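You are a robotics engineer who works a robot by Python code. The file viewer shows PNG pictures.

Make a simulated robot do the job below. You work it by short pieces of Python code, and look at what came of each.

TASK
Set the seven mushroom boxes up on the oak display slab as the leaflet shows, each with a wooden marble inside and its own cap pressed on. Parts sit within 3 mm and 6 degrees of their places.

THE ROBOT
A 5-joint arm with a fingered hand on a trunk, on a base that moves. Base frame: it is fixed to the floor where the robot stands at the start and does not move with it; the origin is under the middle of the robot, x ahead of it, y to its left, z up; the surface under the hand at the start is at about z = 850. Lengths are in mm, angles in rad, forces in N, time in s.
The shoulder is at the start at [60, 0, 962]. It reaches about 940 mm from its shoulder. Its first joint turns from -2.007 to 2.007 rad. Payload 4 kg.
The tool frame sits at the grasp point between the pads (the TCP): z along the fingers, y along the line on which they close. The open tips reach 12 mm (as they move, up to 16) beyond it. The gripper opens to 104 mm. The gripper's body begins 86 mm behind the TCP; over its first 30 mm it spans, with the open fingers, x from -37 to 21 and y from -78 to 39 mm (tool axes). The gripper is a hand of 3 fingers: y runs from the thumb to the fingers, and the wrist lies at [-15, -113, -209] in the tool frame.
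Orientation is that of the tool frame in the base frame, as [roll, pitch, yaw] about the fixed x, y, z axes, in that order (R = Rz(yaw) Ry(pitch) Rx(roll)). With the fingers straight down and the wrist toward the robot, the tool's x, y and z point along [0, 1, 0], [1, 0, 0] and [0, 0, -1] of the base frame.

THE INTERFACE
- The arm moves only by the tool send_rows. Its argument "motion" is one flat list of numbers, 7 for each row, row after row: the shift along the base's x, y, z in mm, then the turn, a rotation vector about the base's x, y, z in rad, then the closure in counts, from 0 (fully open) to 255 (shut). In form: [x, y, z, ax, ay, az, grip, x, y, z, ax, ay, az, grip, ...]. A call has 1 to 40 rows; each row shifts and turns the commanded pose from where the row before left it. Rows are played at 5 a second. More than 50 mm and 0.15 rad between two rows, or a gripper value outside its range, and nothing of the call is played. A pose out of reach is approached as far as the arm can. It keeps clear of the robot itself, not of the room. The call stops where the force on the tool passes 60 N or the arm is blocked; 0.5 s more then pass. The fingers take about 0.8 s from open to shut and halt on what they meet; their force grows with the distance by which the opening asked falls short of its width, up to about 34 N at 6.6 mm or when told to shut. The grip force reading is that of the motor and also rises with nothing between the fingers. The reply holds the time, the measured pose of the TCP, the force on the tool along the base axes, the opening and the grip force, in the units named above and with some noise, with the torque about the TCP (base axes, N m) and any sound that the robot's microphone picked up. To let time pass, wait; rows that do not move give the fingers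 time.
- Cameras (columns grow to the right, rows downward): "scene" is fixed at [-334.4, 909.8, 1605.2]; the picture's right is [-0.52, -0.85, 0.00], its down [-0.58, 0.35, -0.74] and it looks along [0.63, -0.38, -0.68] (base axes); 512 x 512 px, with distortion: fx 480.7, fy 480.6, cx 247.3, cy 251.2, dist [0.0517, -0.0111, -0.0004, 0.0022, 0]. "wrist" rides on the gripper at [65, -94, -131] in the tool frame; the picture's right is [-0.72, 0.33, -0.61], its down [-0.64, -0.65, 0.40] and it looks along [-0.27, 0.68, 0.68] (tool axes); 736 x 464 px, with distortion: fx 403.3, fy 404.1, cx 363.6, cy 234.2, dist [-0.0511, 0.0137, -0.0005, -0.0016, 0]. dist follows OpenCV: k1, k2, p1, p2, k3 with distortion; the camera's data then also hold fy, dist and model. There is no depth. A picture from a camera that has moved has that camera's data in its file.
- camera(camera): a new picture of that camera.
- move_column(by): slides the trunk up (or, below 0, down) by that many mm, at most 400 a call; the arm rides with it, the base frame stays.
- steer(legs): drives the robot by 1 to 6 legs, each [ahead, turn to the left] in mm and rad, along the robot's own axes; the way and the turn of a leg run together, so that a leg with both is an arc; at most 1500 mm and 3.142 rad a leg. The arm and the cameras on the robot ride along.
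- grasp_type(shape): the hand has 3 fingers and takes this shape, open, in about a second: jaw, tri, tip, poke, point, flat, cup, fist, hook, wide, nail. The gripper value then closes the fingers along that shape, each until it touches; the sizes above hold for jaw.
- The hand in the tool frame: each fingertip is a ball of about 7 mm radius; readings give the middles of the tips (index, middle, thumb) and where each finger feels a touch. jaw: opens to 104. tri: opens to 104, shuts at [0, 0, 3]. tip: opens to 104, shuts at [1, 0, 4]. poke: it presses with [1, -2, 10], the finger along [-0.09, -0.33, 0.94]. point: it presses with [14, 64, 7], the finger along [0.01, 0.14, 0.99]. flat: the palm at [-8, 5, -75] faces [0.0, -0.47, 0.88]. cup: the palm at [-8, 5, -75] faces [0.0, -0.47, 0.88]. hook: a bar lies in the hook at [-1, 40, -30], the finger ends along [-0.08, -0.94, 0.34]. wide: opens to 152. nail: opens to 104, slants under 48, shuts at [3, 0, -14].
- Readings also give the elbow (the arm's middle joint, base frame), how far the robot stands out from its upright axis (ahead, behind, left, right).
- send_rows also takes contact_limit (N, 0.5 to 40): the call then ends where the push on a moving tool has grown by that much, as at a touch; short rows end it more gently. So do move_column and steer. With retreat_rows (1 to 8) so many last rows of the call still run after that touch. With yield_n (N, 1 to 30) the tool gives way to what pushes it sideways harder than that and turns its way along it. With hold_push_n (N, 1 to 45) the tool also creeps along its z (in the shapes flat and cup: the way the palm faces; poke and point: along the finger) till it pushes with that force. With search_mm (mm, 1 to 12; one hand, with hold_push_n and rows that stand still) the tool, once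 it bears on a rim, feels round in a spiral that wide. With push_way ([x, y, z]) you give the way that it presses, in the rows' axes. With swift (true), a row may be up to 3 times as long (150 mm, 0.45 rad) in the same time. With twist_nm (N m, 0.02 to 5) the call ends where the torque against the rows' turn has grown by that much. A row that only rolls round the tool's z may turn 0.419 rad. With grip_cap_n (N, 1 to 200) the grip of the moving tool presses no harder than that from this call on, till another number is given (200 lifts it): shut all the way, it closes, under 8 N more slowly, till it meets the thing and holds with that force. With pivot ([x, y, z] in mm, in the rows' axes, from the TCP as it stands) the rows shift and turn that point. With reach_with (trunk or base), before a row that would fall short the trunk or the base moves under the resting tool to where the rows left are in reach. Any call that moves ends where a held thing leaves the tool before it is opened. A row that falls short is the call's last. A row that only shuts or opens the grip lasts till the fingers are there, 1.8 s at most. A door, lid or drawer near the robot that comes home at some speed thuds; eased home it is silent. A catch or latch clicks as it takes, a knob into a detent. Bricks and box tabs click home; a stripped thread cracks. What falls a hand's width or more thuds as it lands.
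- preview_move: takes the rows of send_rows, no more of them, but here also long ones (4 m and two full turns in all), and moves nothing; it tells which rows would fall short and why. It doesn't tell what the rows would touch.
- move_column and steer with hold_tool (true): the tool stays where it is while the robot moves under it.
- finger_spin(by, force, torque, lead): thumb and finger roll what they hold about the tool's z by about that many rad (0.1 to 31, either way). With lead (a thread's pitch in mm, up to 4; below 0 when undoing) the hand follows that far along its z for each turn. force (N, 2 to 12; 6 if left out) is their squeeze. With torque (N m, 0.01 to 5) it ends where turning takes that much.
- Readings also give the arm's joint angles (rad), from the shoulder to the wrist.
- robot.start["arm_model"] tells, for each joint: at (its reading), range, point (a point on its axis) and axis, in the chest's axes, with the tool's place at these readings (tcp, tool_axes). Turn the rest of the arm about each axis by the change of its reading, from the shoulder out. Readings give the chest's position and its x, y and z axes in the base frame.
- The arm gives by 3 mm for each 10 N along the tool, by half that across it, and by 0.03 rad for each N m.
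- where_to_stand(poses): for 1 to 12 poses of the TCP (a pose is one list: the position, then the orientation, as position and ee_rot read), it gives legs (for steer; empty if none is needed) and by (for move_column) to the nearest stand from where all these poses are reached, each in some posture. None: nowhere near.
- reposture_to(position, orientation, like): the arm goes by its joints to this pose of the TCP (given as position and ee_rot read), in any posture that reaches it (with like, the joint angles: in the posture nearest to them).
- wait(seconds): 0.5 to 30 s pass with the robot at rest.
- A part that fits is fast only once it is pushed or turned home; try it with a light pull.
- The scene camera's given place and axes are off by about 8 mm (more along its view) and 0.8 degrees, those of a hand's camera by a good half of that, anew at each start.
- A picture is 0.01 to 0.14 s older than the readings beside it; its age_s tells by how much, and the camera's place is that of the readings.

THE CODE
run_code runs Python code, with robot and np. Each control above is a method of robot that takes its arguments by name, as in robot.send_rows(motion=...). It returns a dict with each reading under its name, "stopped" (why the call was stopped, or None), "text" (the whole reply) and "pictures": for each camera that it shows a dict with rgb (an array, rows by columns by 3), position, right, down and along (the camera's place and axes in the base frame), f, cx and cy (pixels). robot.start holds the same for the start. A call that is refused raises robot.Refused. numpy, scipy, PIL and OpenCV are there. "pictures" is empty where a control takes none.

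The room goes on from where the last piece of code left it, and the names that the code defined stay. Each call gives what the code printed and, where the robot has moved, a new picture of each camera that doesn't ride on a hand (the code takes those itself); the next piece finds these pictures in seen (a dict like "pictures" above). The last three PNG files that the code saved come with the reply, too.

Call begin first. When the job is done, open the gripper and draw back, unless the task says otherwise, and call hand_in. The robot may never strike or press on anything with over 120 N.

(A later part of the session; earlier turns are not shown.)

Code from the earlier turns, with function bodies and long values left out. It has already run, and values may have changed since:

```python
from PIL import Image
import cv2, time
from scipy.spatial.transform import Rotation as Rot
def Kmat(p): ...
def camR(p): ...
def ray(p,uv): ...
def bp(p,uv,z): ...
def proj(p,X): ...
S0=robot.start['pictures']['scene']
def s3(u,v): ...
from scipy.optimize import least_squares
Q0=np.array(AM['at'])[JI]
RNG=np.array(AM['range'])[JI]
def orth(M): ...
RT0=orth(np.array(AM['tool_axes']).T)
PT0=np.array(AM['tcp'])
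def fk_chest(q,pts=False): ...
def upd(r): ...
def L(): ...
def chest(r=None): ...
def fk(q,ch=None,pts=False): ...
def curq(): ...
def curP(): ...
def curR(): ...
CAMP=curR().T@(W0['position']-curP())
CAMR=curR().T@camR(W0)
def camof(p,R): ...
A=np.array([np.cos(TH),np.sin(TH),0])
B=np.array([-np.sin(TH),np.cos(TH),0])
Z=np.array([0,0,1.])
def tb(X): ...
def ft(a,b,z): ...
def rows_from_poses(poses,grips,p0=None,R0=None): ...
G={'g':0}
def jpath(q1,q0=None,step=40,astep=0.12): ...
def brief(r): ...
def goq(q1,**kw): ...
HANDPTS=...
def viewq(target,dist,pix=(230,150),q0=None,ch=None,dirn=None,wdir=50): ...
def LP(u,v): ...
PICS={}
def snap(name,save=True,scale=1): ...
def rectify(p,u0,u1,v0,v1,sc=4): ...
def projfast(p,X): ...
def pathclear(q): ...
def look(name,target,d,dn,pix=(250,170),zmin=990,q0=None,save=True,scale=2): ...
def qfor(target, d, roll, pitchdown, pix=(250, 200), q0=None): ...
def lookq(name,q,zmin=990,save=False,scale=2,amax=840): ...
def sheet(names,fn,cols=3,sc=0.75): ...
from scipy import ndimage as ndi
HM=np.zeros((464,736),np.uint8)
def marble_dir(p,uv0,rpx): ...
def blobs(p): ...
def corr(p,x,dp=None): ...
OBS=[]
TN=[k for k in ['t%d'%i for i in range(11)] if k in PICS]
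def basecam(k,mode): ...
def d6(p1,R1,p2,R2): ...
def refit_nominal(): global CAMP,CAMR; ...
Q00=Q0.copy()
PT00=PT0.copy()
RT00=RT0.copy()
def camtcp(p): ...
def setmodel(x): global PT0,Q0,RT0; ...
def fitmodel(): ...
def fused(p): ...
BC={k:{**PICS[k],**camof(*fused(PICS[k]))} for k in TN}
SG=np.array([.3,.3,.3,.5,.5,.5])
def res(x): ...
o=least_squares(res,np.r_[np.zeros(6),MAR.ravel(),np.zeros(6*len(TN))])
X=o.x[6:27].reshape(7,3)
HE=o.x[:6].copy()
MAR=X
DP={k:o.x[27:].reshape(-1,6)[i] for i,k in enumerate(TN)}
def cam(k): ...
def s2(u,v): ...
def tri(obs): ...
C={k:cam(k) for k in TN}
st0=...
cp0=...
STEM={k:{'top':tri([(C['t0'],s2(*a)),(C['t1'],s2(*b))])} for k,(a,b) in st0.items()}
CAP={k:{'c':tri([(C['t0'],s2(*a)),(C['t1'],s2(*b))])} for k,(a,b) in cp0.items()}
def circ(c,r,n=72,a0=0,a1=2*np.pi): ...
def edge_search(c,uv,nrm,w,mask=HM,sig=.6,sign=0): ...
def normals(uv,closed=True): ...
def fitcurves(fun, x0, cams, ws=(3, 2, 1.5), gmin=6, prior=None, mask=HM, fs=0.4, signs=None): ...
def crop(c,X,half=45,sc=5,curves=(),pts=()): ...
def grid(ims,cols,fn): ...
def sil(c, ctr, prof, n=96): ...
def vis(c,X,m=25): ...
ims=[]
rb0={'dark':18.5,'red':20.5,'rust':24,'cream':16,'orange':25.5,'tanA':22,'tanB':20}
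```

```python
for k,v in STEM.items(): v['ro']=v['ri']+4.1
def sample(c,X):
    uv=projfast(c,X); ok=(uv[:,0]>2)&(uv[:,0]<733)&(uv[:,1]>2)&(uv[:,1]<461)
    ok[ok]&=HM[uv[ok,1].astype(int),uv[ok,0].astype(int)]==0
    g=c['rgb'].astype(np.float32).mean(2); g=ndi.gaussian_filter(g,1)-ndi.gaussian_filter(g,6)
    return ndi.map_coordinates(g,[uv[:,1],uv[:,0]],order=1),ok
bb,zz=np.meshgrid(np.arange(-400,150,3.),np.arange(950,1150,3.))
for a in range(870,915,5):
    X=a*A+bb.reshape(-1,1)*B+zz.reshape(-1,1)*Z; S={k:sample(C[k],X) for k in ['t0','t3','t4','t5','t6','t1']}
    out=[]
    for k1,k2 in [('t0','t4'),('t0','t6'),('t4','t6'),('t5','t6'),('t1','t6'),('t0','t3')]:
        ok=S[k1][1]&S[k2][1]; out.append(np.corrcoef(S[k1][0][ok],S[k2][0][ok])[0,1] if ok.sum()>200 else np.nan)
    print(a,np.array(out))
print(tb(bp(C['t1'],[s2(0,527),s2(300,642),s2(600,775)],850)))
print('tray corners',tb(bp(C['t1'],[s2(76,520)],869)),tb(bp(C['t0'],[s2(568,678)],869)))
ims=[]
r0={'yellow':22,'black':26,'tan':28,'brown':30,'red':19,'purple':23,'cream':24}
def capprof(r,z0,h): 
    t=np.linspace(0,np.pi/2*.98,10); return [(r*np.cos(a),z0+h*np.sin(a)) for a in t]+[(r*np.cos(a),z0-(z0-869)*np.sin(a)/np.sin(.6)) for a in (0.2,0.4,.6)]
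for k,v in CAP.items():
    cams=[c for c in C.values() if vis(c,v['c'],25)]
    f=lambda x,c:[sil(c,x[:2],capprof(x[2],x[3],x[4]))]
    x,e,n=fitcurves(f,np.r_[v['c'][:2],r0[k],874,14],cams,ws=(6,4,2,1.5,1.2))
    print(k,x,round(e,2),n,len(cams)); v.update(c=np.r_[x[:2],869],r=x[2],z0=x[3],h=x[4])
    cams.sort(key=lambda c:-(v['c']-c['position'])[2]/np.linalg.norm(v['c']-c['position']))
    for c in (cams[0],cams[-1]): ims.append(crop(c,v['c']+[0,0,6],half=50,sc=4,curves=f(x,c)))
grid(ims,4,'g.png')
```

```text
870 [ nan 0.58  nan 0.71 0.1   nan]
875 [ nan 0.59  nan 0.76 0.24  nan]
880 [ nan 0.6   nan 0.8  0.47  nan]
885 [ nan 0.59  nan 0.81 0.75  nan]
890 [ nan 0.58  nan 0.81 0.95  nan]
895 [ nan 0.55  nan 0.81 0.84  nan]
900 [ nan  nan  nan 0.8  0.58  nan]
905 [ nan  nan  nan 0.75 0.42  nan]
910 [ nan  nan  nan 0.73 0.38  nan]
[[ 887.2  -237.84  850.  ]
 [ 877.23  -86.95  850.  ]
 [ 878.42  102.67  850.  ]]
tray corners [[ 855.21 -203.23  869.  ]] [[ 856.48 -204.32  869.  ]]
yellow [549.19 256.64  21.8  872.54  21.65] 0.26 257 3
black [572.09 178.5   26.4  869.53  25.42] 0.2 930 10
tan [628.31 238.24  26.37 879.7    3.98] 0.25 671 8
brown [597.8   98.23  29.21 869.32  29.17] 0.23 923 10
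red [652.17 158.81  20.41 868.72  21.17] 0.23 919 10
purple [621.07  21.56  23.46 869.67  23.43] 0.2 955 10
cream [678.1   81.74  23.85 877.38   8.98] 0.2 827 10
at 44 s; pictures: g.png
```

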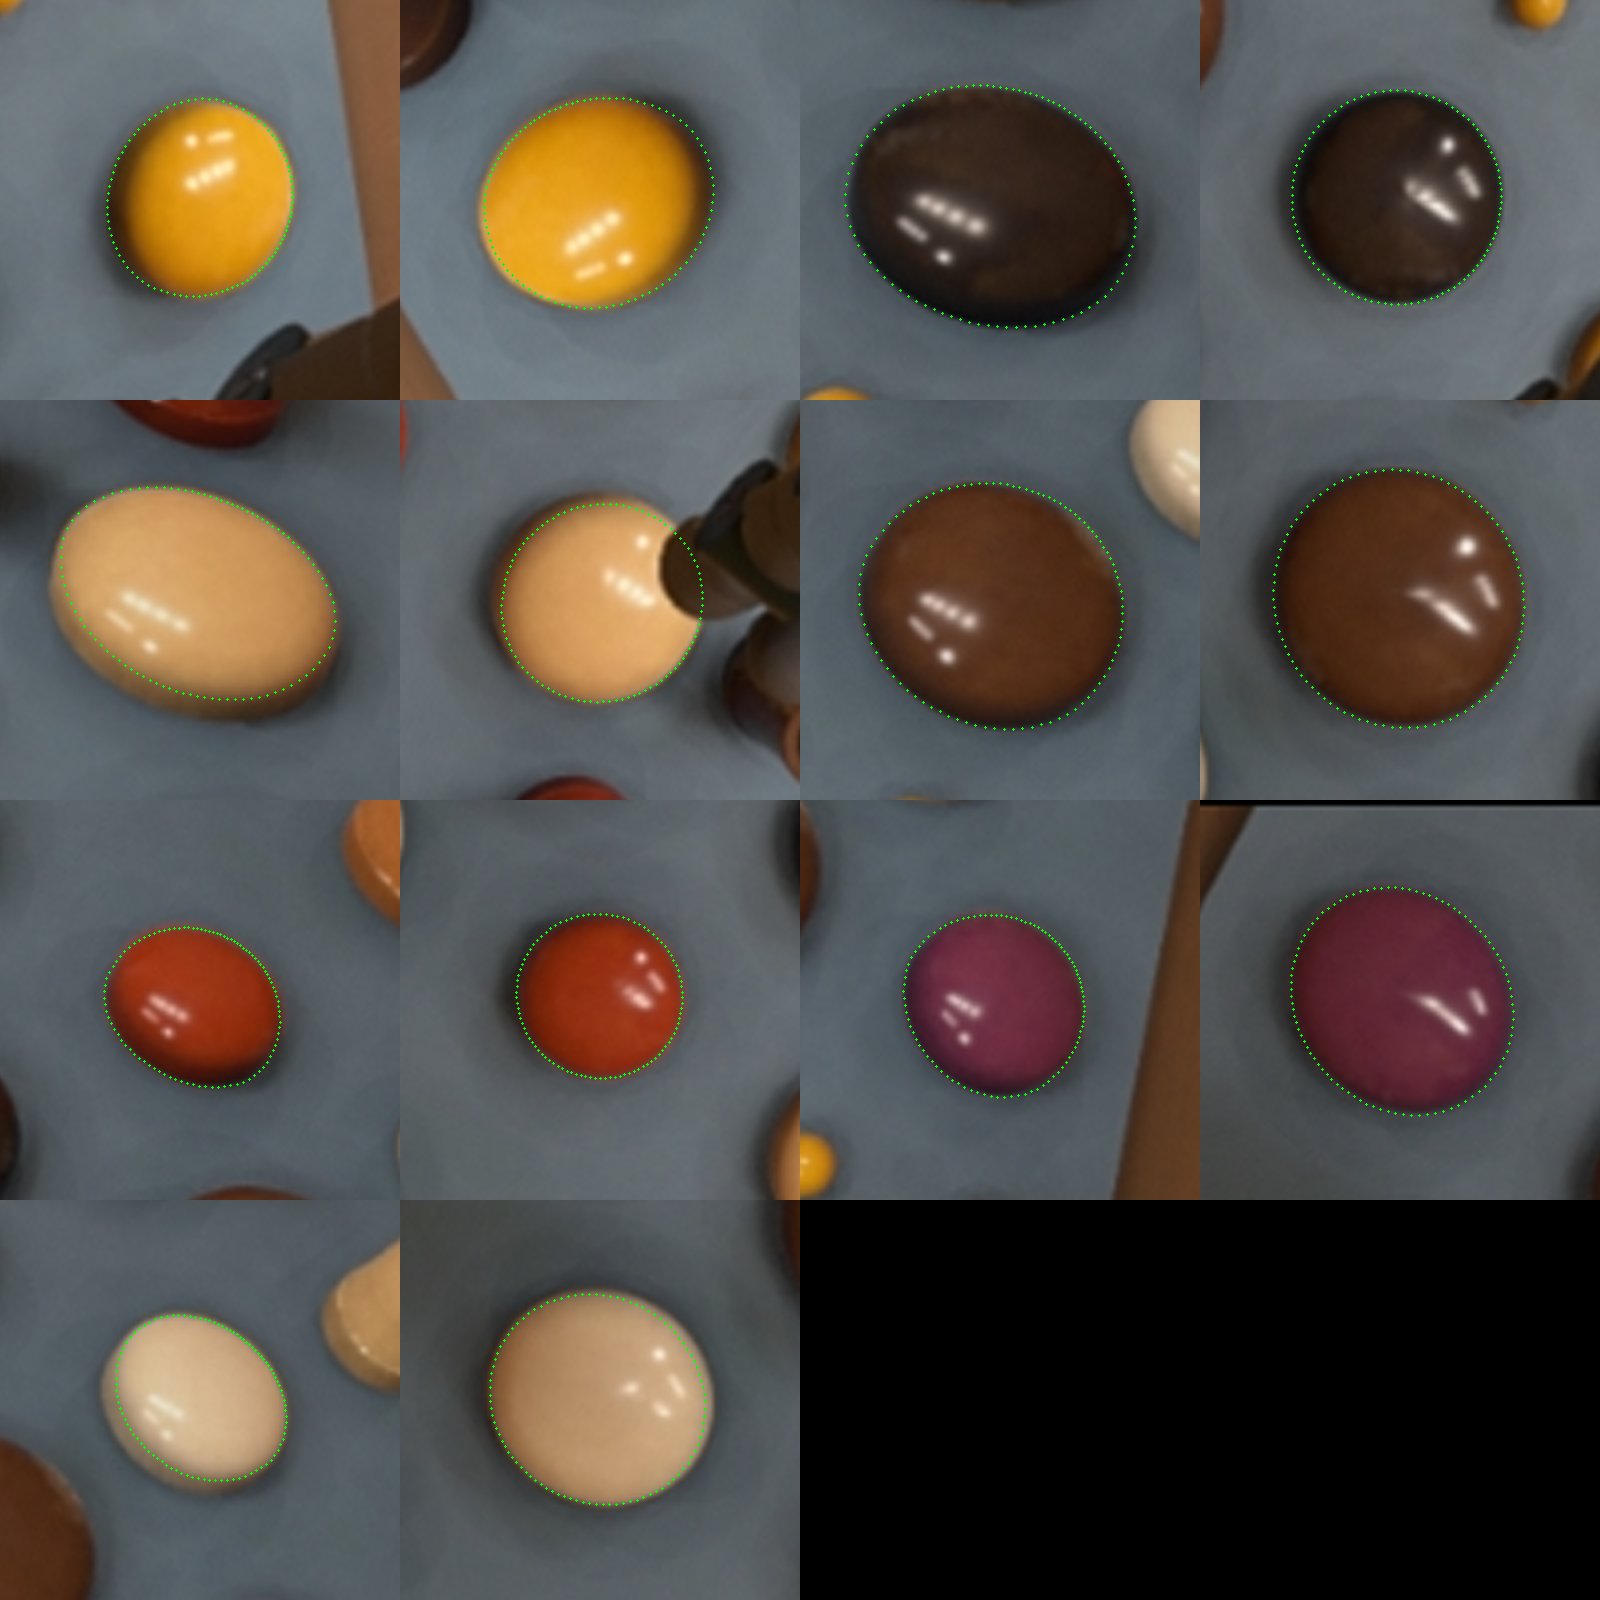

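```python
def ikdown(P,ch=None,zdir=np.array([0,0,-1.]),q0=None):
    c,Rc=ch or chest()
    v=Rc.T@(np.array(P)-c)-[60,0,0]
    q0=np.array([-np.arctan2(v[1],v[0]),0.6,1.2,0.7,0]) if q0 is None else q0
    def f(q):
        p,R=fk(q,ch); return np.r_[p-P,(R[:,2]-zdir)*300]
    o=least_squares(f,np.clip(q0,RNG[:,0]+.011,RNG[:,1]-.011),bounds=(RNG[:,0]+.01,RNG[:,1]-.01))
    return o.x,np.linalg.norm(o.fun)
_snap0=snap
def snap(name,save=False,scale=2):
    p=_snap0(name,save,scale); p['ch']=chest(); p['tips']=np.array(L()['fingertips']); return p
q,e=ikdown(np.array([480,150,1150.])); print(q,e,pathclear(q)); goq(q)
q,e=ikdown(np.array([170,620,1230.])); print(q,e,pathclear(q), proj(S0,fk(q)[0])); r=goq(q); brief(r)
def grip(g,n=1,**kw):
    G['g']=g
    r=upd(robot.send_rows(motion=[0,0,0,0,0,0,g]*n,**kw)); return r
ims=[];ims2=[]
for g in (0,100,150,220):
    r=grip(g,2); print(g,r['opening'],r['fingertips'],r['grip_force'])
    sc_=robot.camera(camera='scene')['pictures']['scene']
    ims.append(crop(sc_,curP()+[0,0,50],half=80,sc=5)); p=snap('h%d'%g); ims2.append(p['rgb'])
grid(ims,2,'g.png'); grid(ims2,2,'g2.png')
```

```text
[-0.31 -0.17  1.69  0.98  0.  ] 2.2623126618195202e-13 (999, 986, 577, -78)
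[-1.37  0.71  0.22  1.56  0.  ] 4.417868488788757 (999, 1141, 623, -23) [[238.95 169.15]]
t 52.9 P [168.4, 619.3, 1227.9] rot [3.134, -0.003, 2.937] F [-0.6, 0.0, -0.2] open 103.4 gf 0.1 stop None
0 103.4 [[7.1, 57.9, 3.0], [-10.9, 58.3, 4.7], [-0.3, -59.1, 1.8]] 0.0
100 63.1 [[6.3, 38.3, 4.7], [-11.6, 38.0, 4.4], [-0.8, -38.7, 2.9]] 0.0
150 41.6 [[6.3, 27.7, 3.6], [-10.8, 27.9, 4.1], [-0.9, -29.5, 3.4]] 0.1
220 14.9 [[5.7, 12.5, 4.0], [-11.7, 14.0, 2.6], [-0.2, -12.4, 2.0]] 0.0
at 58 s; pictures: scene, g.png, g2.png
```

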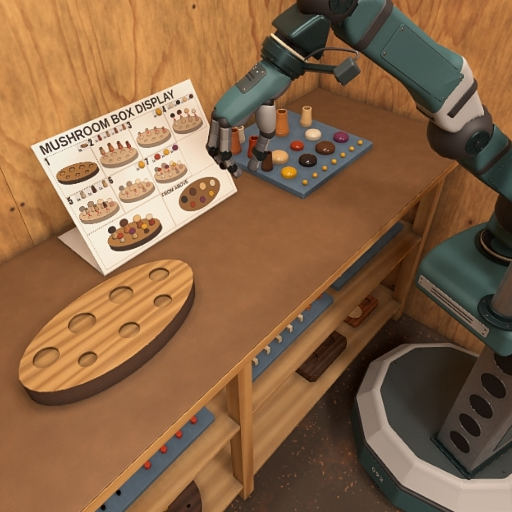

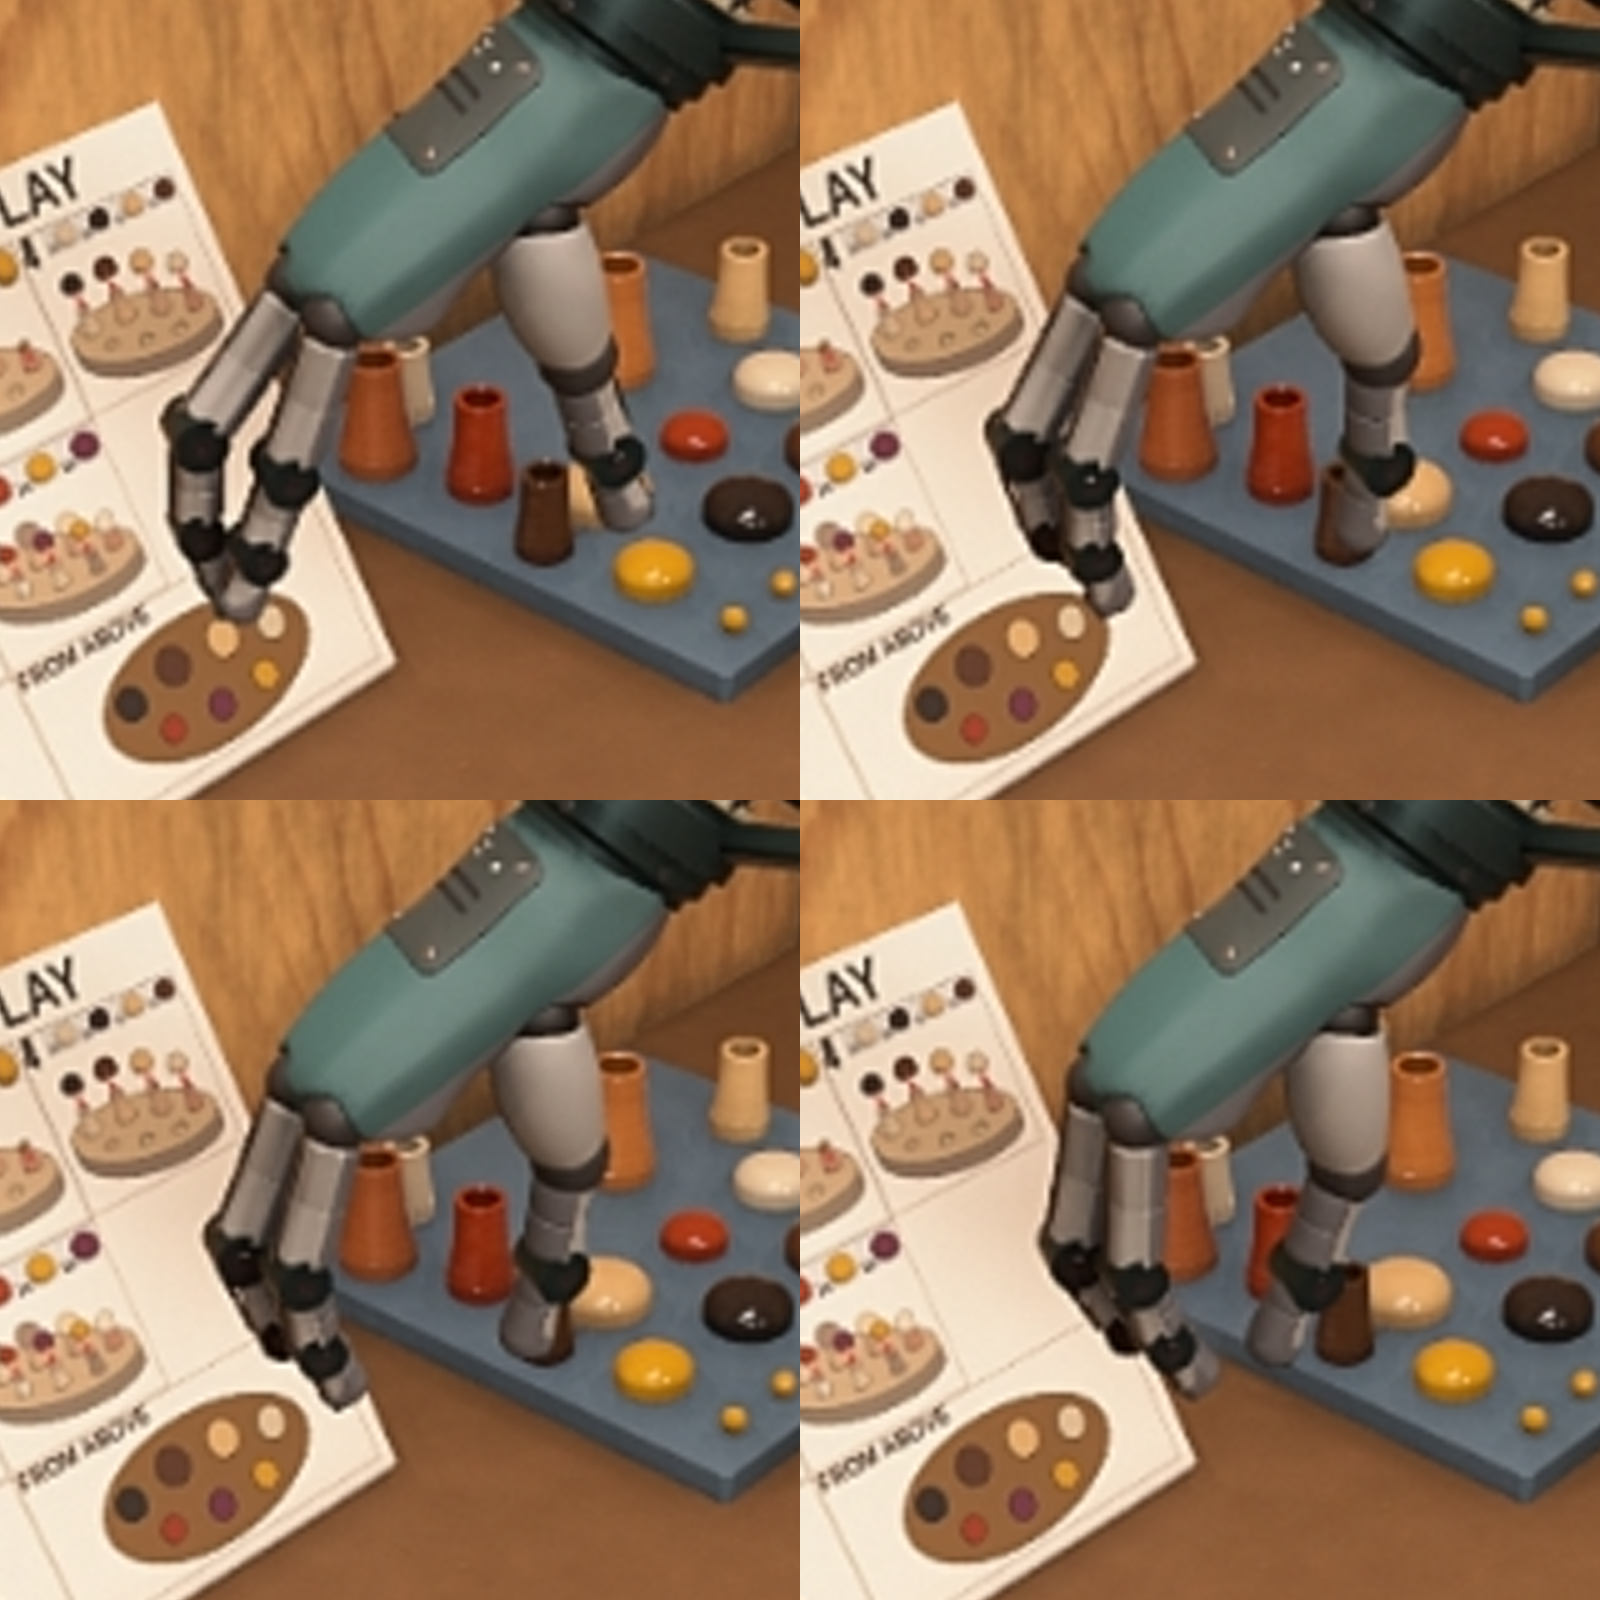

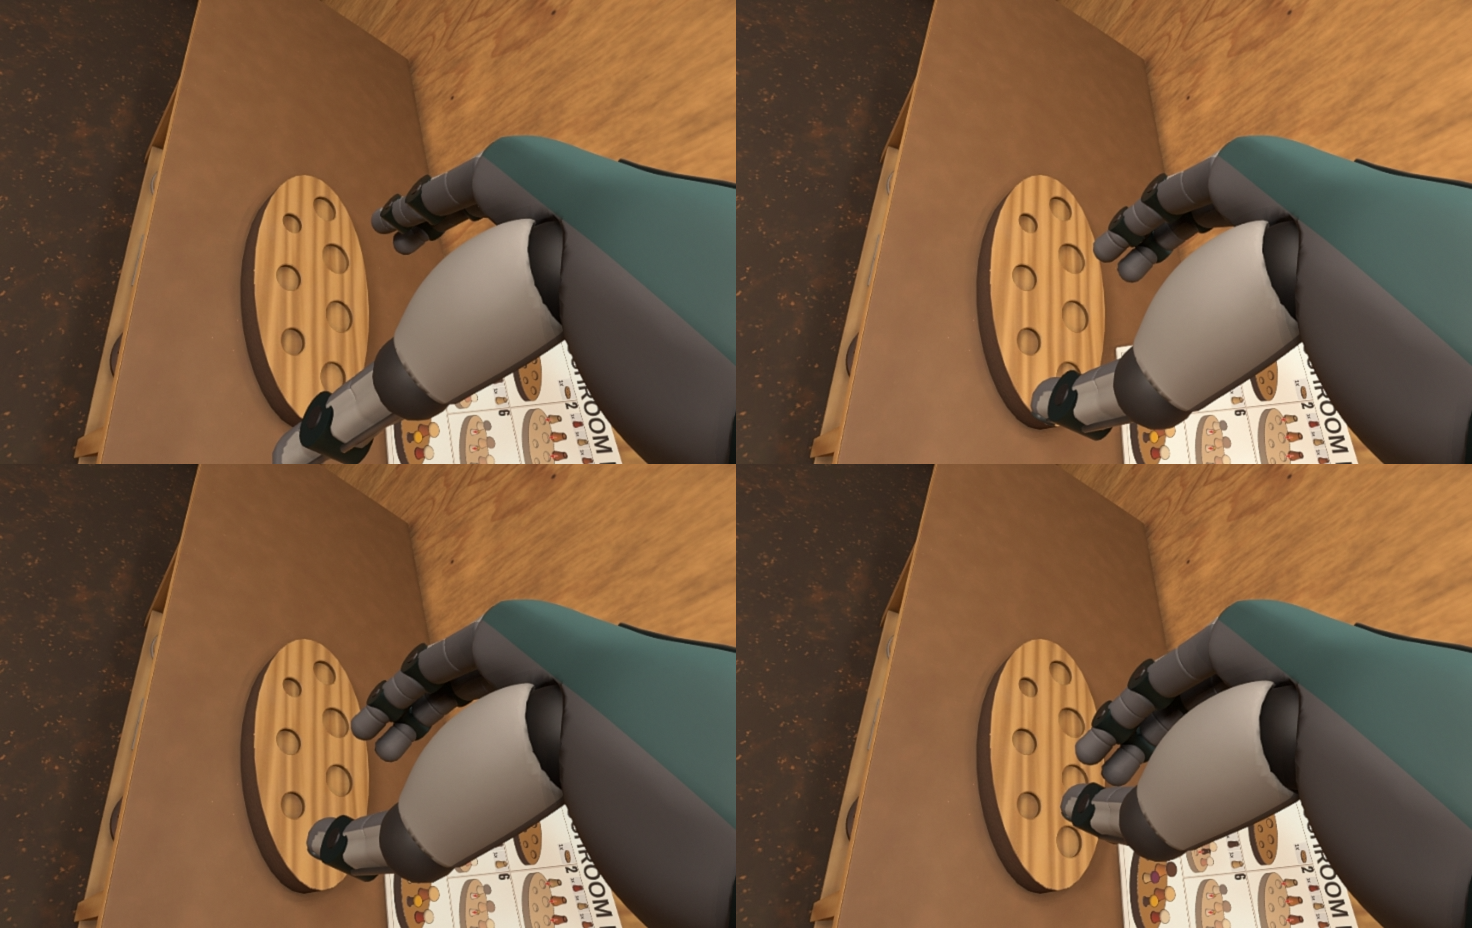

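```python
def toolcam(p):
    return corr({**p,**camof(np.zeros(3),np.eye(3))},HE)
def sphere_sil(c,X,r,n=48):
    d=X-c['position']; D=np.linalg.norm(d); d/=D
    u=np.cross(d,[0.3,0.5,.1]); u/=np.linalg.norm(u); v=np.cross(d,u); a=np.linspace(0,2*np.pi,n,endpoint=False)
    s=r/D; return projfast(c,c['position']+100*(d*np.sqrt(1-s*s)+s*(np.outer(np.cos(a),u)+np.outer(np.sin(a),v))))
ims=[]
for g in (0,100,150,220):
    p=PICS['h%d'%g]; c=toolcam(p)
    ims.append(crop(c,[0,8,0],half=100,sc=4,curves=[sphere_sil(c,t,7) for t in p['tips']]))
grid(ims,2,'g.png')
c=cam('h150')
print(tb(bp(c,[(324,209),(336,259),(339,317),(333,373),(292,223),(288,277),(293,341)],885)))
```

```text
[[552.95 850.05 885.  ]
 [573.61 763.43 885.  ]
 [575.17 669.1  885.  ]
 [561.53 588.17 885.  ]
 [494.05 805.14 885.  ]
 [489.56 715.44 885.  ]
 [499.12 625.87 885.  ]]
at 58 s; pictures: g.png
```

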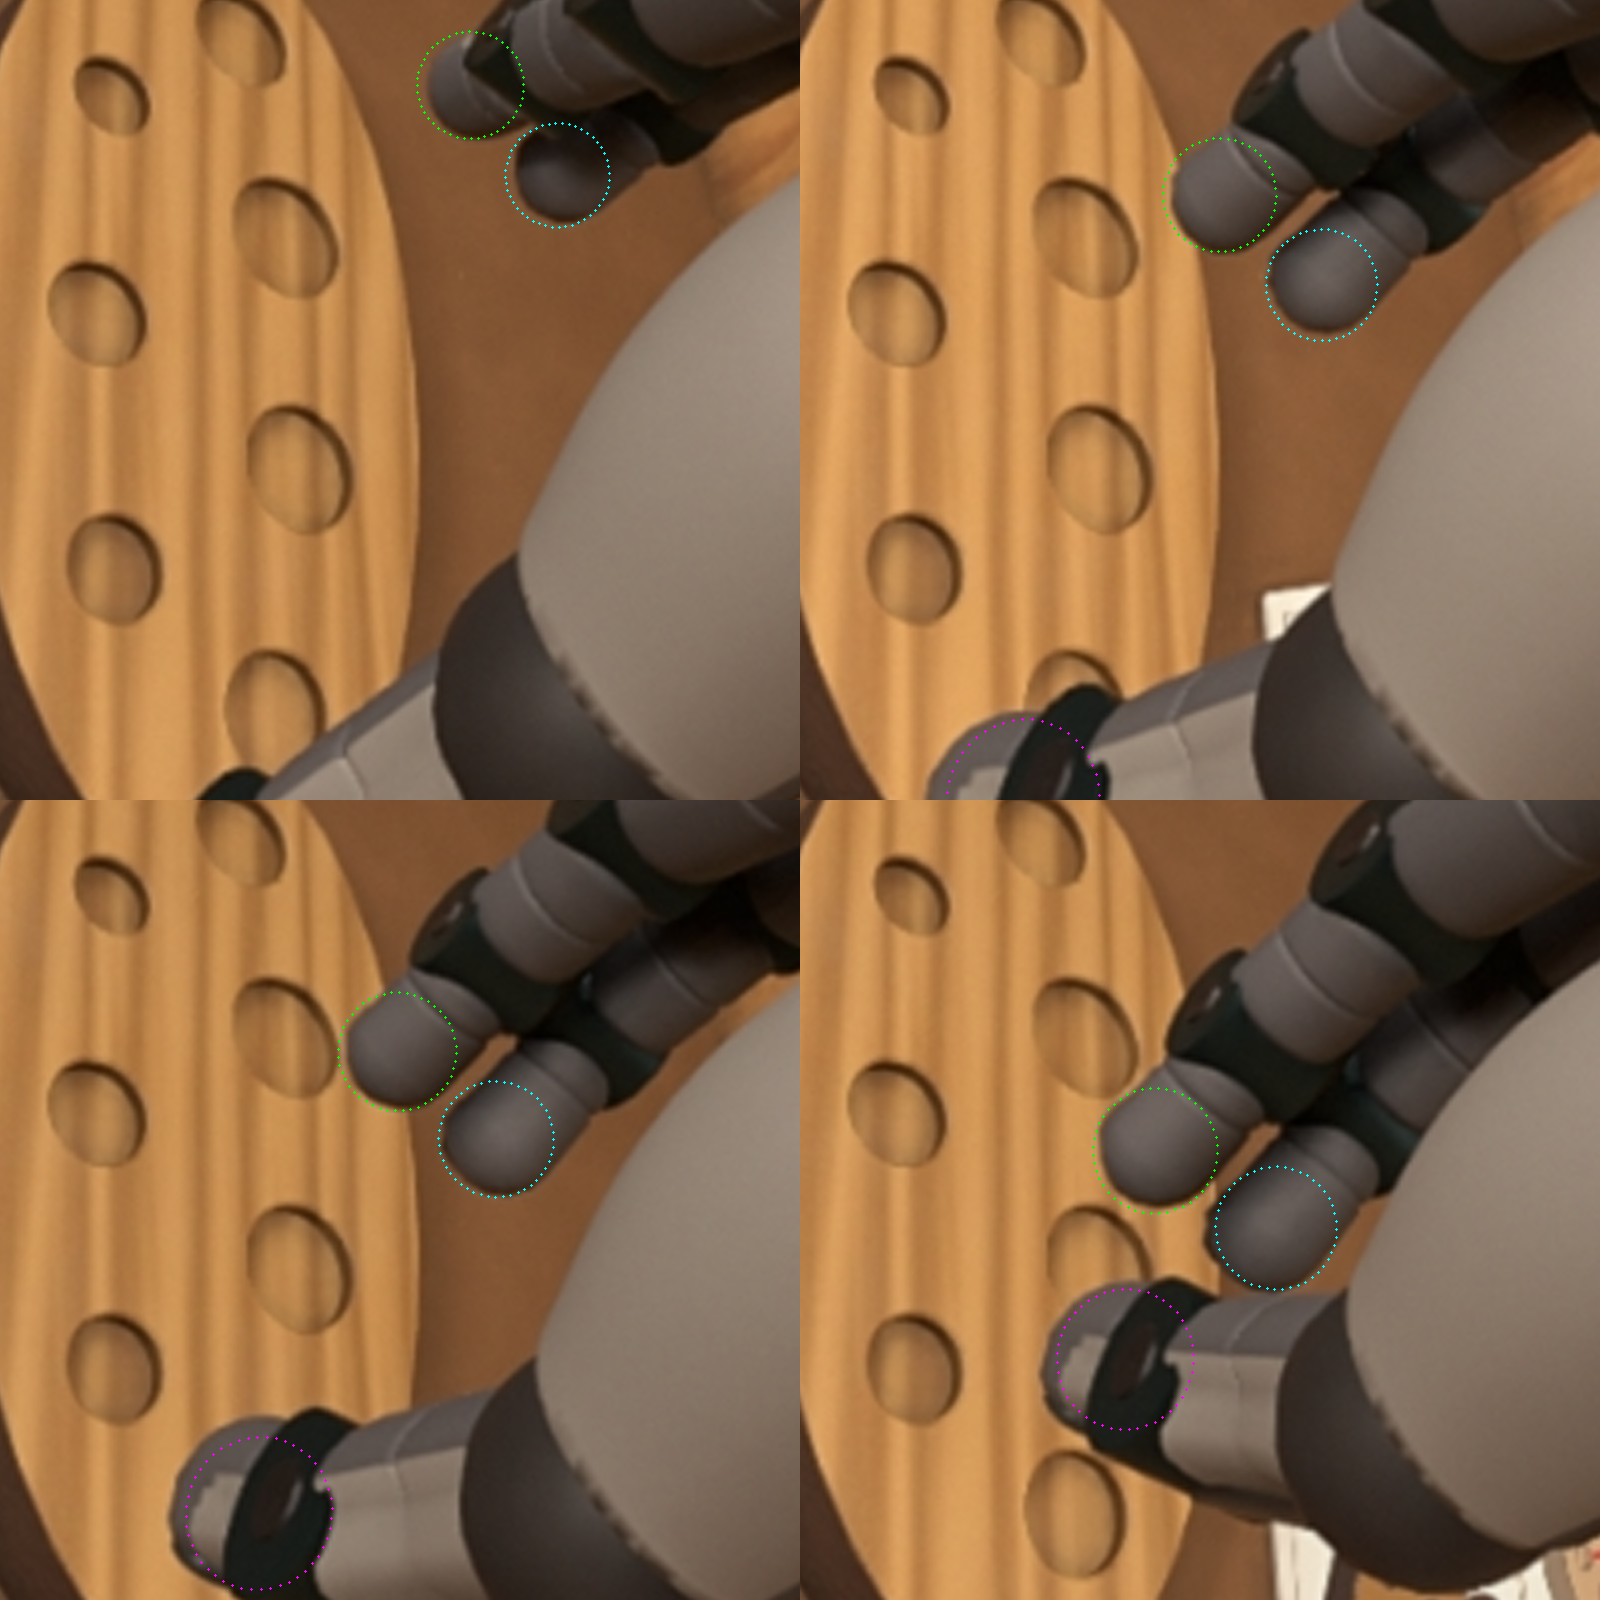

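```python
def pose_now(usecam=True):
    p={'P':curP(),'R':curR(),'q':curq(),'ch':chest()}
    if usecam:
        c=robot.camera(camera='wrist')['pictures']['wrist']; p.update(c); return fused(p)
    L_=[(p['P'],p['R']),fk(p['q'])]
    return np.mean([a for a,b in L_],0),Rot.from_matrix([b for a,b in L_]).mean().as_matrix()
DOWN=np.array([0,0,-1.])
def Rdown(P,zdir=DOWN):
    # closed form: pitch axis (tool x) horizontal, arm plane through the shoulder axis
    q,e=ikdown(P,zdir=zdir,q0=None)
    return fk(q)[1],q,e
def line(P1,step=30,zdir=DOWN,start=None,grips=None,ease=True,check=True,**kw):
    p0,R0=start or pose_now()
    P1=np.array(P1,float); z0=R0[:,2]
    R1,q1,e=Rdown(P1,zdir)
    if check and e>1.0: raise Exception('unreachable %s err %.1f'%(P1,e))
    D=np.linalg.norm(P1-p0); ang=Rot.from_matrix(R1@R0.T).magnitude()
    n=max(1,int(np.ceil(max(D/step,ang/.09))))
    if ease and n>=2:
        n=int(np.ceil(n*1.4)); s=np.linspace(0,1,n+1)[1:]; s=.7*(.5-.5*np.cos(np.pi*s))+.3*s
    else: s=np.linspace(0,1,n+1)[1:]
    poses=[]
    for t in s:
        P=p0+(P1-p0)*t; zd=z0+(zdir-z0)*t; zd/=np.linalg.norm(zd)
        poses.append((P,Rdown(P,zd)[0]))
    m=rows_from_poses(poses,grips or [G['g']]*n,p0,R0)
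    for i in range(0,len(m),280):
        r=upd(robot.send_rows(motion=m[i:i+280],**kw))
        if r['stopped']: print('STOP',r['stopped']); break
    return r
def err(P,zdir=DOWN):
    p,R=pose_now(); return p-P,(R[:,2]-zdir)[:2]*1000,(p,R)
def moveto(P,tol=.4,n=3,zdir=DOWN,verbose=False,**kw):
    P=np.array(P,float); r=line(P,zdir=zdir,**kw)
    if r['stopped']: return r
    for i in range(n):
        e,a,st=err(P,zdir)
        if verbose: print(' err',e,a)
        if abs(e).max()<tol and abs(a).max()<6: break
        r=line(P,zdir=zdir,start=st,**{k:v for k,v in kw.items() if k=='contact_limit'})
    return r
grip(150)
q,e=ikdown(ft(520,250,1100)); print(q,pathclear(q)); goq(q)
P=ft(520,250,1000)
moveto(P,verbose=True,n=4,tol=.2)
for d in ([.5,0,0],[.5,0,0],[-.5,0,0],[-.5,0,0],[0,.5,0],[0,.5,0],[0,-1,0],[0,0,-.5],[0,0,-.5],[0,0,1]):
    r=upd(robot.send_rows(motion=d+[0,0,0,G['g']])); print(d,r['t'],curP()-P,fk(curq())[0]-P,err(P)[:2])
```

```text
[-0.79  0.08  1.56  0.85  0.  ] (197, 1090, 598, 217)
 err [ 0.9  -0.63  0.57] [ 0.7  -1.72]
 err [ 0.28  0.5  -1.48] [ 0.67 -0.32]
 err [ 0.36 -0.08  1.41] [ 1.   -0.93]
 err [-0.68 -0.56 -0.98] [-1.62  2.94]
[0.5, 0, 0] 65.9 [ 0.35  0.81 -1.1 ] [ 0.5   0.39 -0.18] (array([ 0.64,  0.76, -0.97]), array([-1.78,  2.81]))
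[0.5, 0, 0] 66.2 [ 0.35  0.81 -1.1 ] [ 0.49  0.39 -0.14] (array([ 0.65,  0.76, -0.95]), array([-1.69,  2.81]))
[-0.5, 0, 0] 66.6 [ 0.35  0.81 -1.1 ] [0.79 0.58 0.09] (array([ 0.74,  0.83, -0.91]), array([-1.23,  3.3 ]))
[-0.5, 0, 0] 66.9 [ 0.35  1.01 -1.2 ] [0.79 0.68 0.09] (array([ 0.74,  0.97, -0.97]), array([-1.23,  3.32]))
[0, 0.5, 0] 67.3 [-1.15  1.31 -1.1 ] [-0.05  0.69 -0.81] (array([-0.22,  1.18, -1.09]), array([-2.49,  3.36]))
[0, 0.5, 0] 67.7 [ 0.55  3.31 -1.6 ] [ 0.17  2.35 -0.66] (array([ 0.31,  2.87, -1.17]), array([-3.07,  3.38]))
[0, -1, 0] 68.1 [-0.85  2.51 -1.5 ] [-0.52  1.64 -1.08] (array([-0.67,  1.87, -1.54]), array([-2.2 ,  3.82]))
[0, 0, -0.5] 68.6 [-0.45  0.21 -1.2 ] [-0.14  0.4  -1.49] (array([-0.32,  0.22, -1.56]), array([-2.14,  2.35]))
[0, 0, -0.5] 69.2 [-1.65  1.81 -2.  ] [-0.96  1.3  -1.51] (array([-1.33,  1.75, -1.69]), array([-2.29,  3.75]))
[0, 0, 1] 69.6 [-1.25  0.31 -1.  ] [-0.84  1.42 -0.81] (array([-0.7,  1.1, -0.9]), array([-2.54,  3.28]))
at 70 s; pictures: scene
```

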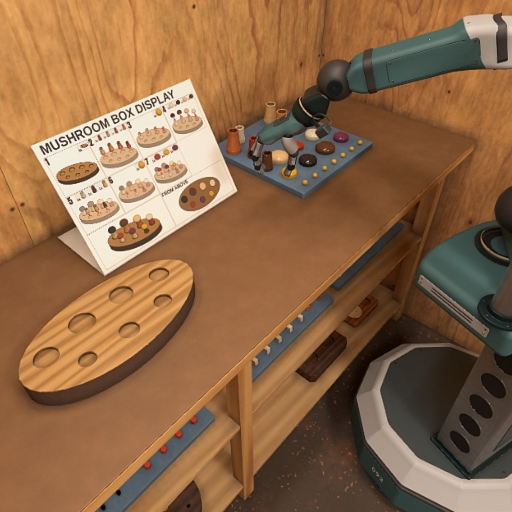

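```python
def show(tag,P):
    e,a,_=err(P); print(tag,L()['t'],'fused',e,a,'fk',fk(curq())[0]-P,L()['joint angles'])
for i in range(3): upd(robot.wait(seconds=.5)); show('w',P)
for d in ([3,0,0],[-3,0,0],[0,3,0],[0,-3,0],[0,0,-3],[0,0,3],[1,0,0],[1,0,0],[1,0,0],[-1,0,0],[-1,0,0],[-1,0,0]):
    r=upd(robot.send_rows(motion=d+[0,0,0,G['g']])); show(str(d),P); upd(robot.wait(seconds=1)); show('    w',P)
```

```text
w 70.1 fused [-0.66  1.1  -0.9 ] [-2.52  3.33] fk [-0.84  1.42 -0.81] [-0.794, 0.112, 0.0, 1.81, 0.0, 0.574, 0.007]
w 70.6 fused [-0.66  1.1  -0.9 ] [-2.52  3.31] fk [-0.84  1.42 -0.81] [-0.794, 0.112, 0.0, 1.81, 0.0, 0.574, 0.007]
w 71.1 fused [-0.66  1.1  -0.9 ] [-2.52  3.32] fk [-0.84  1.42 -0.81] [-0.794, 0.112, 0.0, 1.81, 0.0, 0.574, 0.007]
[3, 0, 0] 71.7 fused [ 2.65  1.95 -0.12] [-1.08  2.18] fk [2.25 2.16 0.02] [-0.791, 0.119, 0.0, 1.799, 0.0, 0.578, 0.005]
    w 72.7 fused [ 2.41  1.74 -0.02] [-0.98  2.25] fk [1.78 1.69 0.17] [-0.791, 0.117, 0.0, 1.801, 0.0, 0.578, 0.005]
[-3, 0, 0] 73.2 fused [-0.58  0.55  0.4 ] [-1.72  3.3 ] fk [-0.5   0.24  0.11] [-0.792, 0.11, 0.0, 1.81, 0.0, 0.576, 0.007]
    w 74.2 fused [-0.25  0.86  0.27] [-1.9   3.18] fk [ 0.07  0.82 -0.12] [-0.792, 0.112, 0.0, 1.808, 0.0, 0.576, 0.007]
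[0, 3, 0] 74.9 fused [ 0.01  3.74 -0.42] [-1.24  0.93] fk [-0.14  3.31  0.19] [-0.796, 0.117, 0.0, 1.801, 0.0, 0.578, 0.002]
    w 75.9 fused [ 0.19  4.14 -0.85] [-1.28  1.01] fk [ 0.21  3.77 -0.7 ] [-0.796, 0.119, 0.0, 1.801, 0.0, 0.576, 0.002]
[0, -3, 0] 76.5 fused [-0.68  0.74 -1.33] [-1.17 -0.75] fk [-0.25  0.04 -1.84] [-0.792, 0.112, 0.0, 1.812, 0.0, 0.574, 0.0]
    w 77.5 fused [-0.58  0.91 -0.94] [-0.71 -0.3 ] fk [ 0.06  0.46 -0.88] [-0.792, 0.112, 0.0, 1.81, 0.0, 0.574, 0.0]
[0, 0, -3] 77.9 fused [-1.25  1.3  -4.45] [-0.52  0.68] fk [-0.73  1.07 -3.65] [-0.794, 0.113, 0.0, 1.817, 0.0, 0.565, 0.0]
    w 78.9 fused [-1.36  1.16 -4.38] [-0.51  0.62] fk [-0.83  1.07 -3.61] [-0.794, 0.113, 0.0, 1.817, 0.0, 0.565, 0.0]
[0, 0, 3] 79.6 fused [-0.19  0.26 -1.44] [-0.33 -2.25] fk [-0.22 -0.02 -1.9 ] [-0.792, 0.112, 0.0, 1.812, 0.0, 0.574, -0.002]
    w 80.6 fused [-0.28  0.28 -1.36] [ 0.09 -1.82] fk [-0.32 -0.03 -1.82] [-0.792, 0.112, 0.0, 1.812, 0.0, 0.574, -0.002]
[1, 0, 0] 80.8 fused [-0.27  0.28 -1.33] [ 0.1  -1.82] fk [-0.32 -0.03 -1.82] [-0.792, 0.112, 0.0, 1.812, 0.0, 0.574, -0.002]
    w 81.8 fused [-0.27  0.28 -1.33] [ 0.1  -1.82] fk [-0.32 -0.03 -1.82] [-0.792, 0.112, 0.0, 1.812, 0.0, 0.574, -0.002]
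[1, 0, 0] 82.3 fused [ 1.59  0.88 -0.92] [ 0.71 -1.71] fk [ 1.5   0.95 -0.74] [-0.791, 0.115, 0.0, 1.806, 0.0, 0.574, -0.002]
    w 83.3 fused [ 1.44  0.8  -0.78] [ 1.12 -1.24] fk [ 1.4   0.95 -0.66] [-0.791, 0.115, 0.0, 1.806, 0.0, 0.574, -0.002]
[1, 0, 0] 83.9 fused [ 2.31  1.12 -1.53] [ 0.4  -1.99] fk [ 1.71  1.16 -2.31] [-0.791, 0.119, 0.0, 1.805, 0.0, 0.574, -0.002]
    w 84.9 fused [ 2.23  1.15 -1.15] [ 0.9  -1.52] fk [ 1.66  1.21 -1.28] [-0.791, 0.117, 0.0, 1.805, 0.0, 0.574, -0.002]
[-1, 0, 0] 85.1 fused [ 2.24  1.16 -1.51] [ 0.43 -2.  ] fk [ 1.71  1.27 -2.35] [-0.791, 0.119, 0.0, 1.805, 0.0, 0.574, -0.002]
    w 86.1 fused [ 2.23  1.15 -1.15] [ 0.91 -1.51] fk [ 1.66  1.21 -1.28] [-0.791, 0.117, 0.0, 1.805, 0.0, 0.574, -0.002]
[-1, 0, 0] 86.6 fused [0.28 1.3  0.15] [0.2  0.47] fk [0.52 0.93 0.28] [-0.792, 0.113, 0.0, 1.806, 0.0, 0.576, 0.0]
    w 87.6 fused [ 0.45  1.37 -0.03] [0.35 0.06] fk [0.66 0.96 0.18] [-0.792, 0.113, 0.0, 1.806, 0.0, 0.576, -0.002]
[-1, 0, 0] 88.0 fused [-0.79  1.04 -0.69] [-0.15  0.25] fk [-0.82  1.08 -0.8 ] [-0.794, 0.112, 0.0, 1.81, 0.0, 0.574, 0.0]
    w 89.0 fused [-0.7   1.13 -0.77] [-0.28  0.13] fk [-0.72  1.19 -0.88] [-0.794, 0.112, 0.0, 1.81, 0.0, 0.574, 0.0]
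at 89 s; pictures: scene
```

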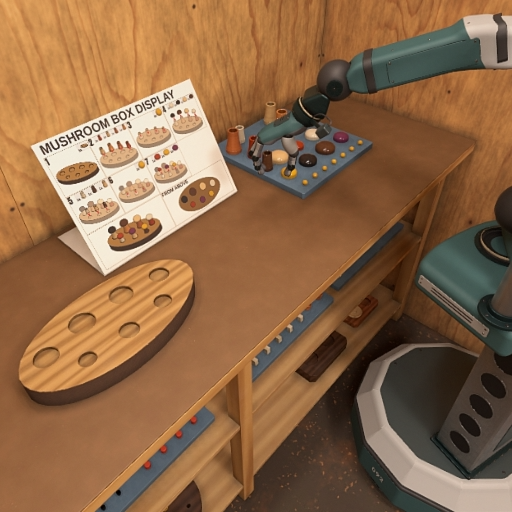

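```python
CMD={'p':None}
def sync(gain=1.):
    p,R=pose_now()
    if CMD['p'] is None or gain>=1: CMD.update(p=p,R=R)
    else:
        CMD['p']=CMD['p']+gain*(p-CMD['p']); CMD['R']=Rot.from_rotvec(gain*Rot.from_matrix(R@CMD['R'].T).as_rotvec()).as_matrix()@CMD['R']
    return p,R
_goq=goq
def goq(q,**kw):
    r=_goq(q,**kw); CMD['p']=None; return r
def go(P,zdir=DOWN,gain=.3,**kw):
    if CMD['p'] is None: sync()
    P=np.array(P,float)
    r=line(P,zdir=zdir,start=(CMD['p'],CMD['R']),**kw)
    if r['stopped'] or 'hold_push_n' in kw: sync()
    else:
        CMD.update(p=P,R=Rdown(P,zdir)[0])
        if gain: sync(gain)
    return r
def fine(P,zdir=DOWN,tol=.6,n=4,verbose=False,**kw):
    P=np.array(P,float); r=go(P,zdir,gain=0,**kw)
    for i in range(n+1):
        if r['stopped']: break
        upd(robot.wait(seconds=.5)); e,a,_=err(P,zdir)
        if verbose: print('  err',e,a)
        if (np.linalg.norm(e[:2])<tol and abs(e[2])<1.0 and abs(a).max()<7) or i==n: break
        sync(.7); r=go(P,zdir,gain=0,**{k:v for k,v in kw.items() if k=='contact_limit'})
    return r
def rel(d,**kw):
    if CMD['p'] is None: sync()
    return go(CMD['p']+np.array(d,float),**kw)
grip(0)
tg=ft(660,-40,885)
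for roll in (-1.6,-1.2,-.8,0,.8,1.2,1.6,2.0,-2.0,-2.4):
  for pd in (.25,.45):
    q=qfor(tg,300,roll,pd,(260,200),q0=np.array([-.25,.3,2.2,-.5])); p,R,Pj=fk(q,pts=True); c=camof(p,R); H=tb(p+HANDPTS@R.T)
    print(roll,pd,q,'cam',tb(c['position']),'minz',H[:,2].min().round(),'maxa',H[:,0].max().round(),'wrist',tb(Pj[3]))
```

```text
-1.6 0.25 [-0.29 -0.09  2.52 -0.57 -1.6 ] cam [374.96 -52.13 964.95] minz 951.0 maxa 596.0 wrist [ 325.2   -18.52 1061.86]
-1.6 0.45 [-0.29 -0.12  2.37 -0.22 -1.6 ] cam [ 386.69  -51.82 1008.14] minz 967.0 maxa 607.0 wrist [ 353.74  -18.26 1111.99]
-1.2 0.25 [-0.25 -0.1   2.52 -0.57 -1.2 ] cam [372.9  -33.72 959.36] minz 943.0 maxa 598.0 wrist [ 324.61  -31.26 1062.58]
-1.2 0.45 [-0.25 -0.12  2.36 -0.22 -1.2 ] cam [ 384.8   -34.31 1004.3 ] minz 977.0 maxa 610.0 wrist [ 354.73  -32.74 1114.24]
-0.8 0.25 [-0.2  -0.09  2.52 -0.56 -0.8 ] cam [376.55 -14.84 962.79] minz 928.0 maxa 597.0 wrist [ 324.65  -43.44 1060.14]
-0.8 0.45 [-0.2  -0.12  2.39 -0.24 -0.8 ] cam [ 384.88  -16.06 1002.2 ] minz 949.0 maxa 606.0 wrist [ 348.71  -46.1  1106.02]
0 0.25 [-0.15 -0.04  2.52 -0.56  0.  ] cam [398.25  12.04 991.31] minz 888.0 maxa 598.0 wrist [ 327.54  -58.31 1046.35]
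0 0.45 [-0.14 -0.1   2.51 -0.39  0.  ] cam [ 389.46   10.9  1004.24] minz 892.0 maxa 584.0 wrist [ 323.74  -59.78 1064.77]
0.8 0.25 [-0.16  0.05  2.52 -0.59  0.8 ] cam [ 426.66   12.26 1026.19] minz 892.0 maxa 603.0 wrist [ 334.34  -54.38 1022.93]
0.8 0.45 [-0.16 -0.05  2.52 -0.37  0.8 ] cam [ 419.27   10.33 1044.09] minz 901.0 maxa 582.0 wrist [ 326.59  -55.58 1050.51]
1.2 0.25 [-0.2   0.1   2.52 -0.63  1.2 ] cam [ 437.26    2.49 1037.  ] minz 903.0 maxa 606.0 wrist [ 337.99  -45.94 1009.15]
1.2 0.45 [-0.19 -0.03  2.52 -0.36  1.2 ] cam [ 431.74    0.53 1060.36] minz 904.0 maxa 582.0 wrist [ 329.26  -46.93 1045.46]
1.6 0.25 [-0.23  0.14  2.52 -0.67  1.6 ] cam [ 443.04  -12.19 1041.62] minz 885.0 maxa 608.0 wrist [340.61 -34.92 997.24]
1.6 0.45 [-0.23 -0.02  2.52 -0.36  1.6 ] cam [ 439.3   -13.44 1070.72] minz 894.0 maxa 581.0 wrist [ 331.18  -35.42 1042.33]
2.0 0.25 [-0.28  0.14  2.52 -0.68  2.  ] cam [ 443.88  -29.87 1045.03] minz 868.0 maxa 607.0 wrist [341.2  -23.06 996.11]
2.0 0.45 [-0.28 -0.02  2.52 -0.36  2.  ] cam [ 440.83  -29.63 1074.29] minz 882.0 maxa 579.0 wrist [ 331.79  -22.76 1041.96]
-2.0 0.25 [-0.33 -0.08  2.52 -0.56 -2.  ] cam [382.44 -66.94 978.5 ] minz 931.0 maxa 594.0 wrist [ 326.4    -7.42 1057.98]
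-2.0 0.45 [-0.34 -0.12  2.41 -0.26 -2.  ] cam [ 389.95  -65.71 1013.11] minz 941.0 maxa 597.0 wrist [ 346.06   -5.83 1099.64]
-2.4 0.25 [-0.36 -0.05  2.52 -0.56 -2.4 ] cam [394.25 -75.62 997.16] minz 911.0 maxa 592.0 wrist [ 328.36    0.22 1051.08]
-2.4 0.45 [-0.37 -0.11  2.47 -0.33 -2.4 ] cam [ 393.44  -73.81 1018.43] minz 915.0 maxa 583.0 wrist [ 333.91    2.16 1079.14]
at 90 s; pictures: scene
```

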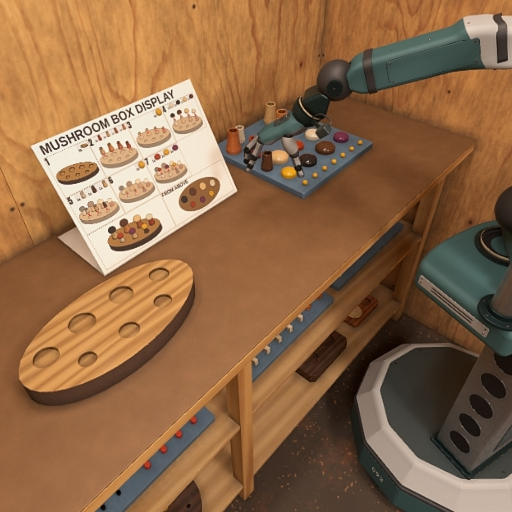

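```python
goq(ikdown(ft(480,100,1080))[0])
q=qfor(ft(690,-30,885),300,-1.4,.25,(260,200),q0=np.array([-.25,.3,2.2,-.5]))
p=lookq('s0',q,zmin=925)
def upright(c,X,W=1500,H=700,f=1500):
    d=X-c['position']; d/=np.linalg.norm(d); r=np.cross(d,Z); r/=np.linalg.norm(r); dn=np.cross(d,r)
    uu,vv=np.meshgrid(np.arange(W)-W/2,np.arange(H)-H/2)
    P=c['position']+100*(d+uu.reshape(-1,1)/f*r+vv.reshape(-1,1)/f*dn)
    m=projfast(c,P).reshape(H,W,2).astype(np.float32)
    return cv2.remap(c['rgb'],m[...,0],m[...,1],cv2.INTER_LANCZOS4)
if p: Image.fromarray(upright(cam('s0'),ft(650,-30,885),f=1050,H=600)).save('g.png')
```

```text
s0 [-0.29 -0.    2.47 -0.64 -1.4 ] (999, 933, 629, -112)
at 95 s; pictures: scene, g.png
```

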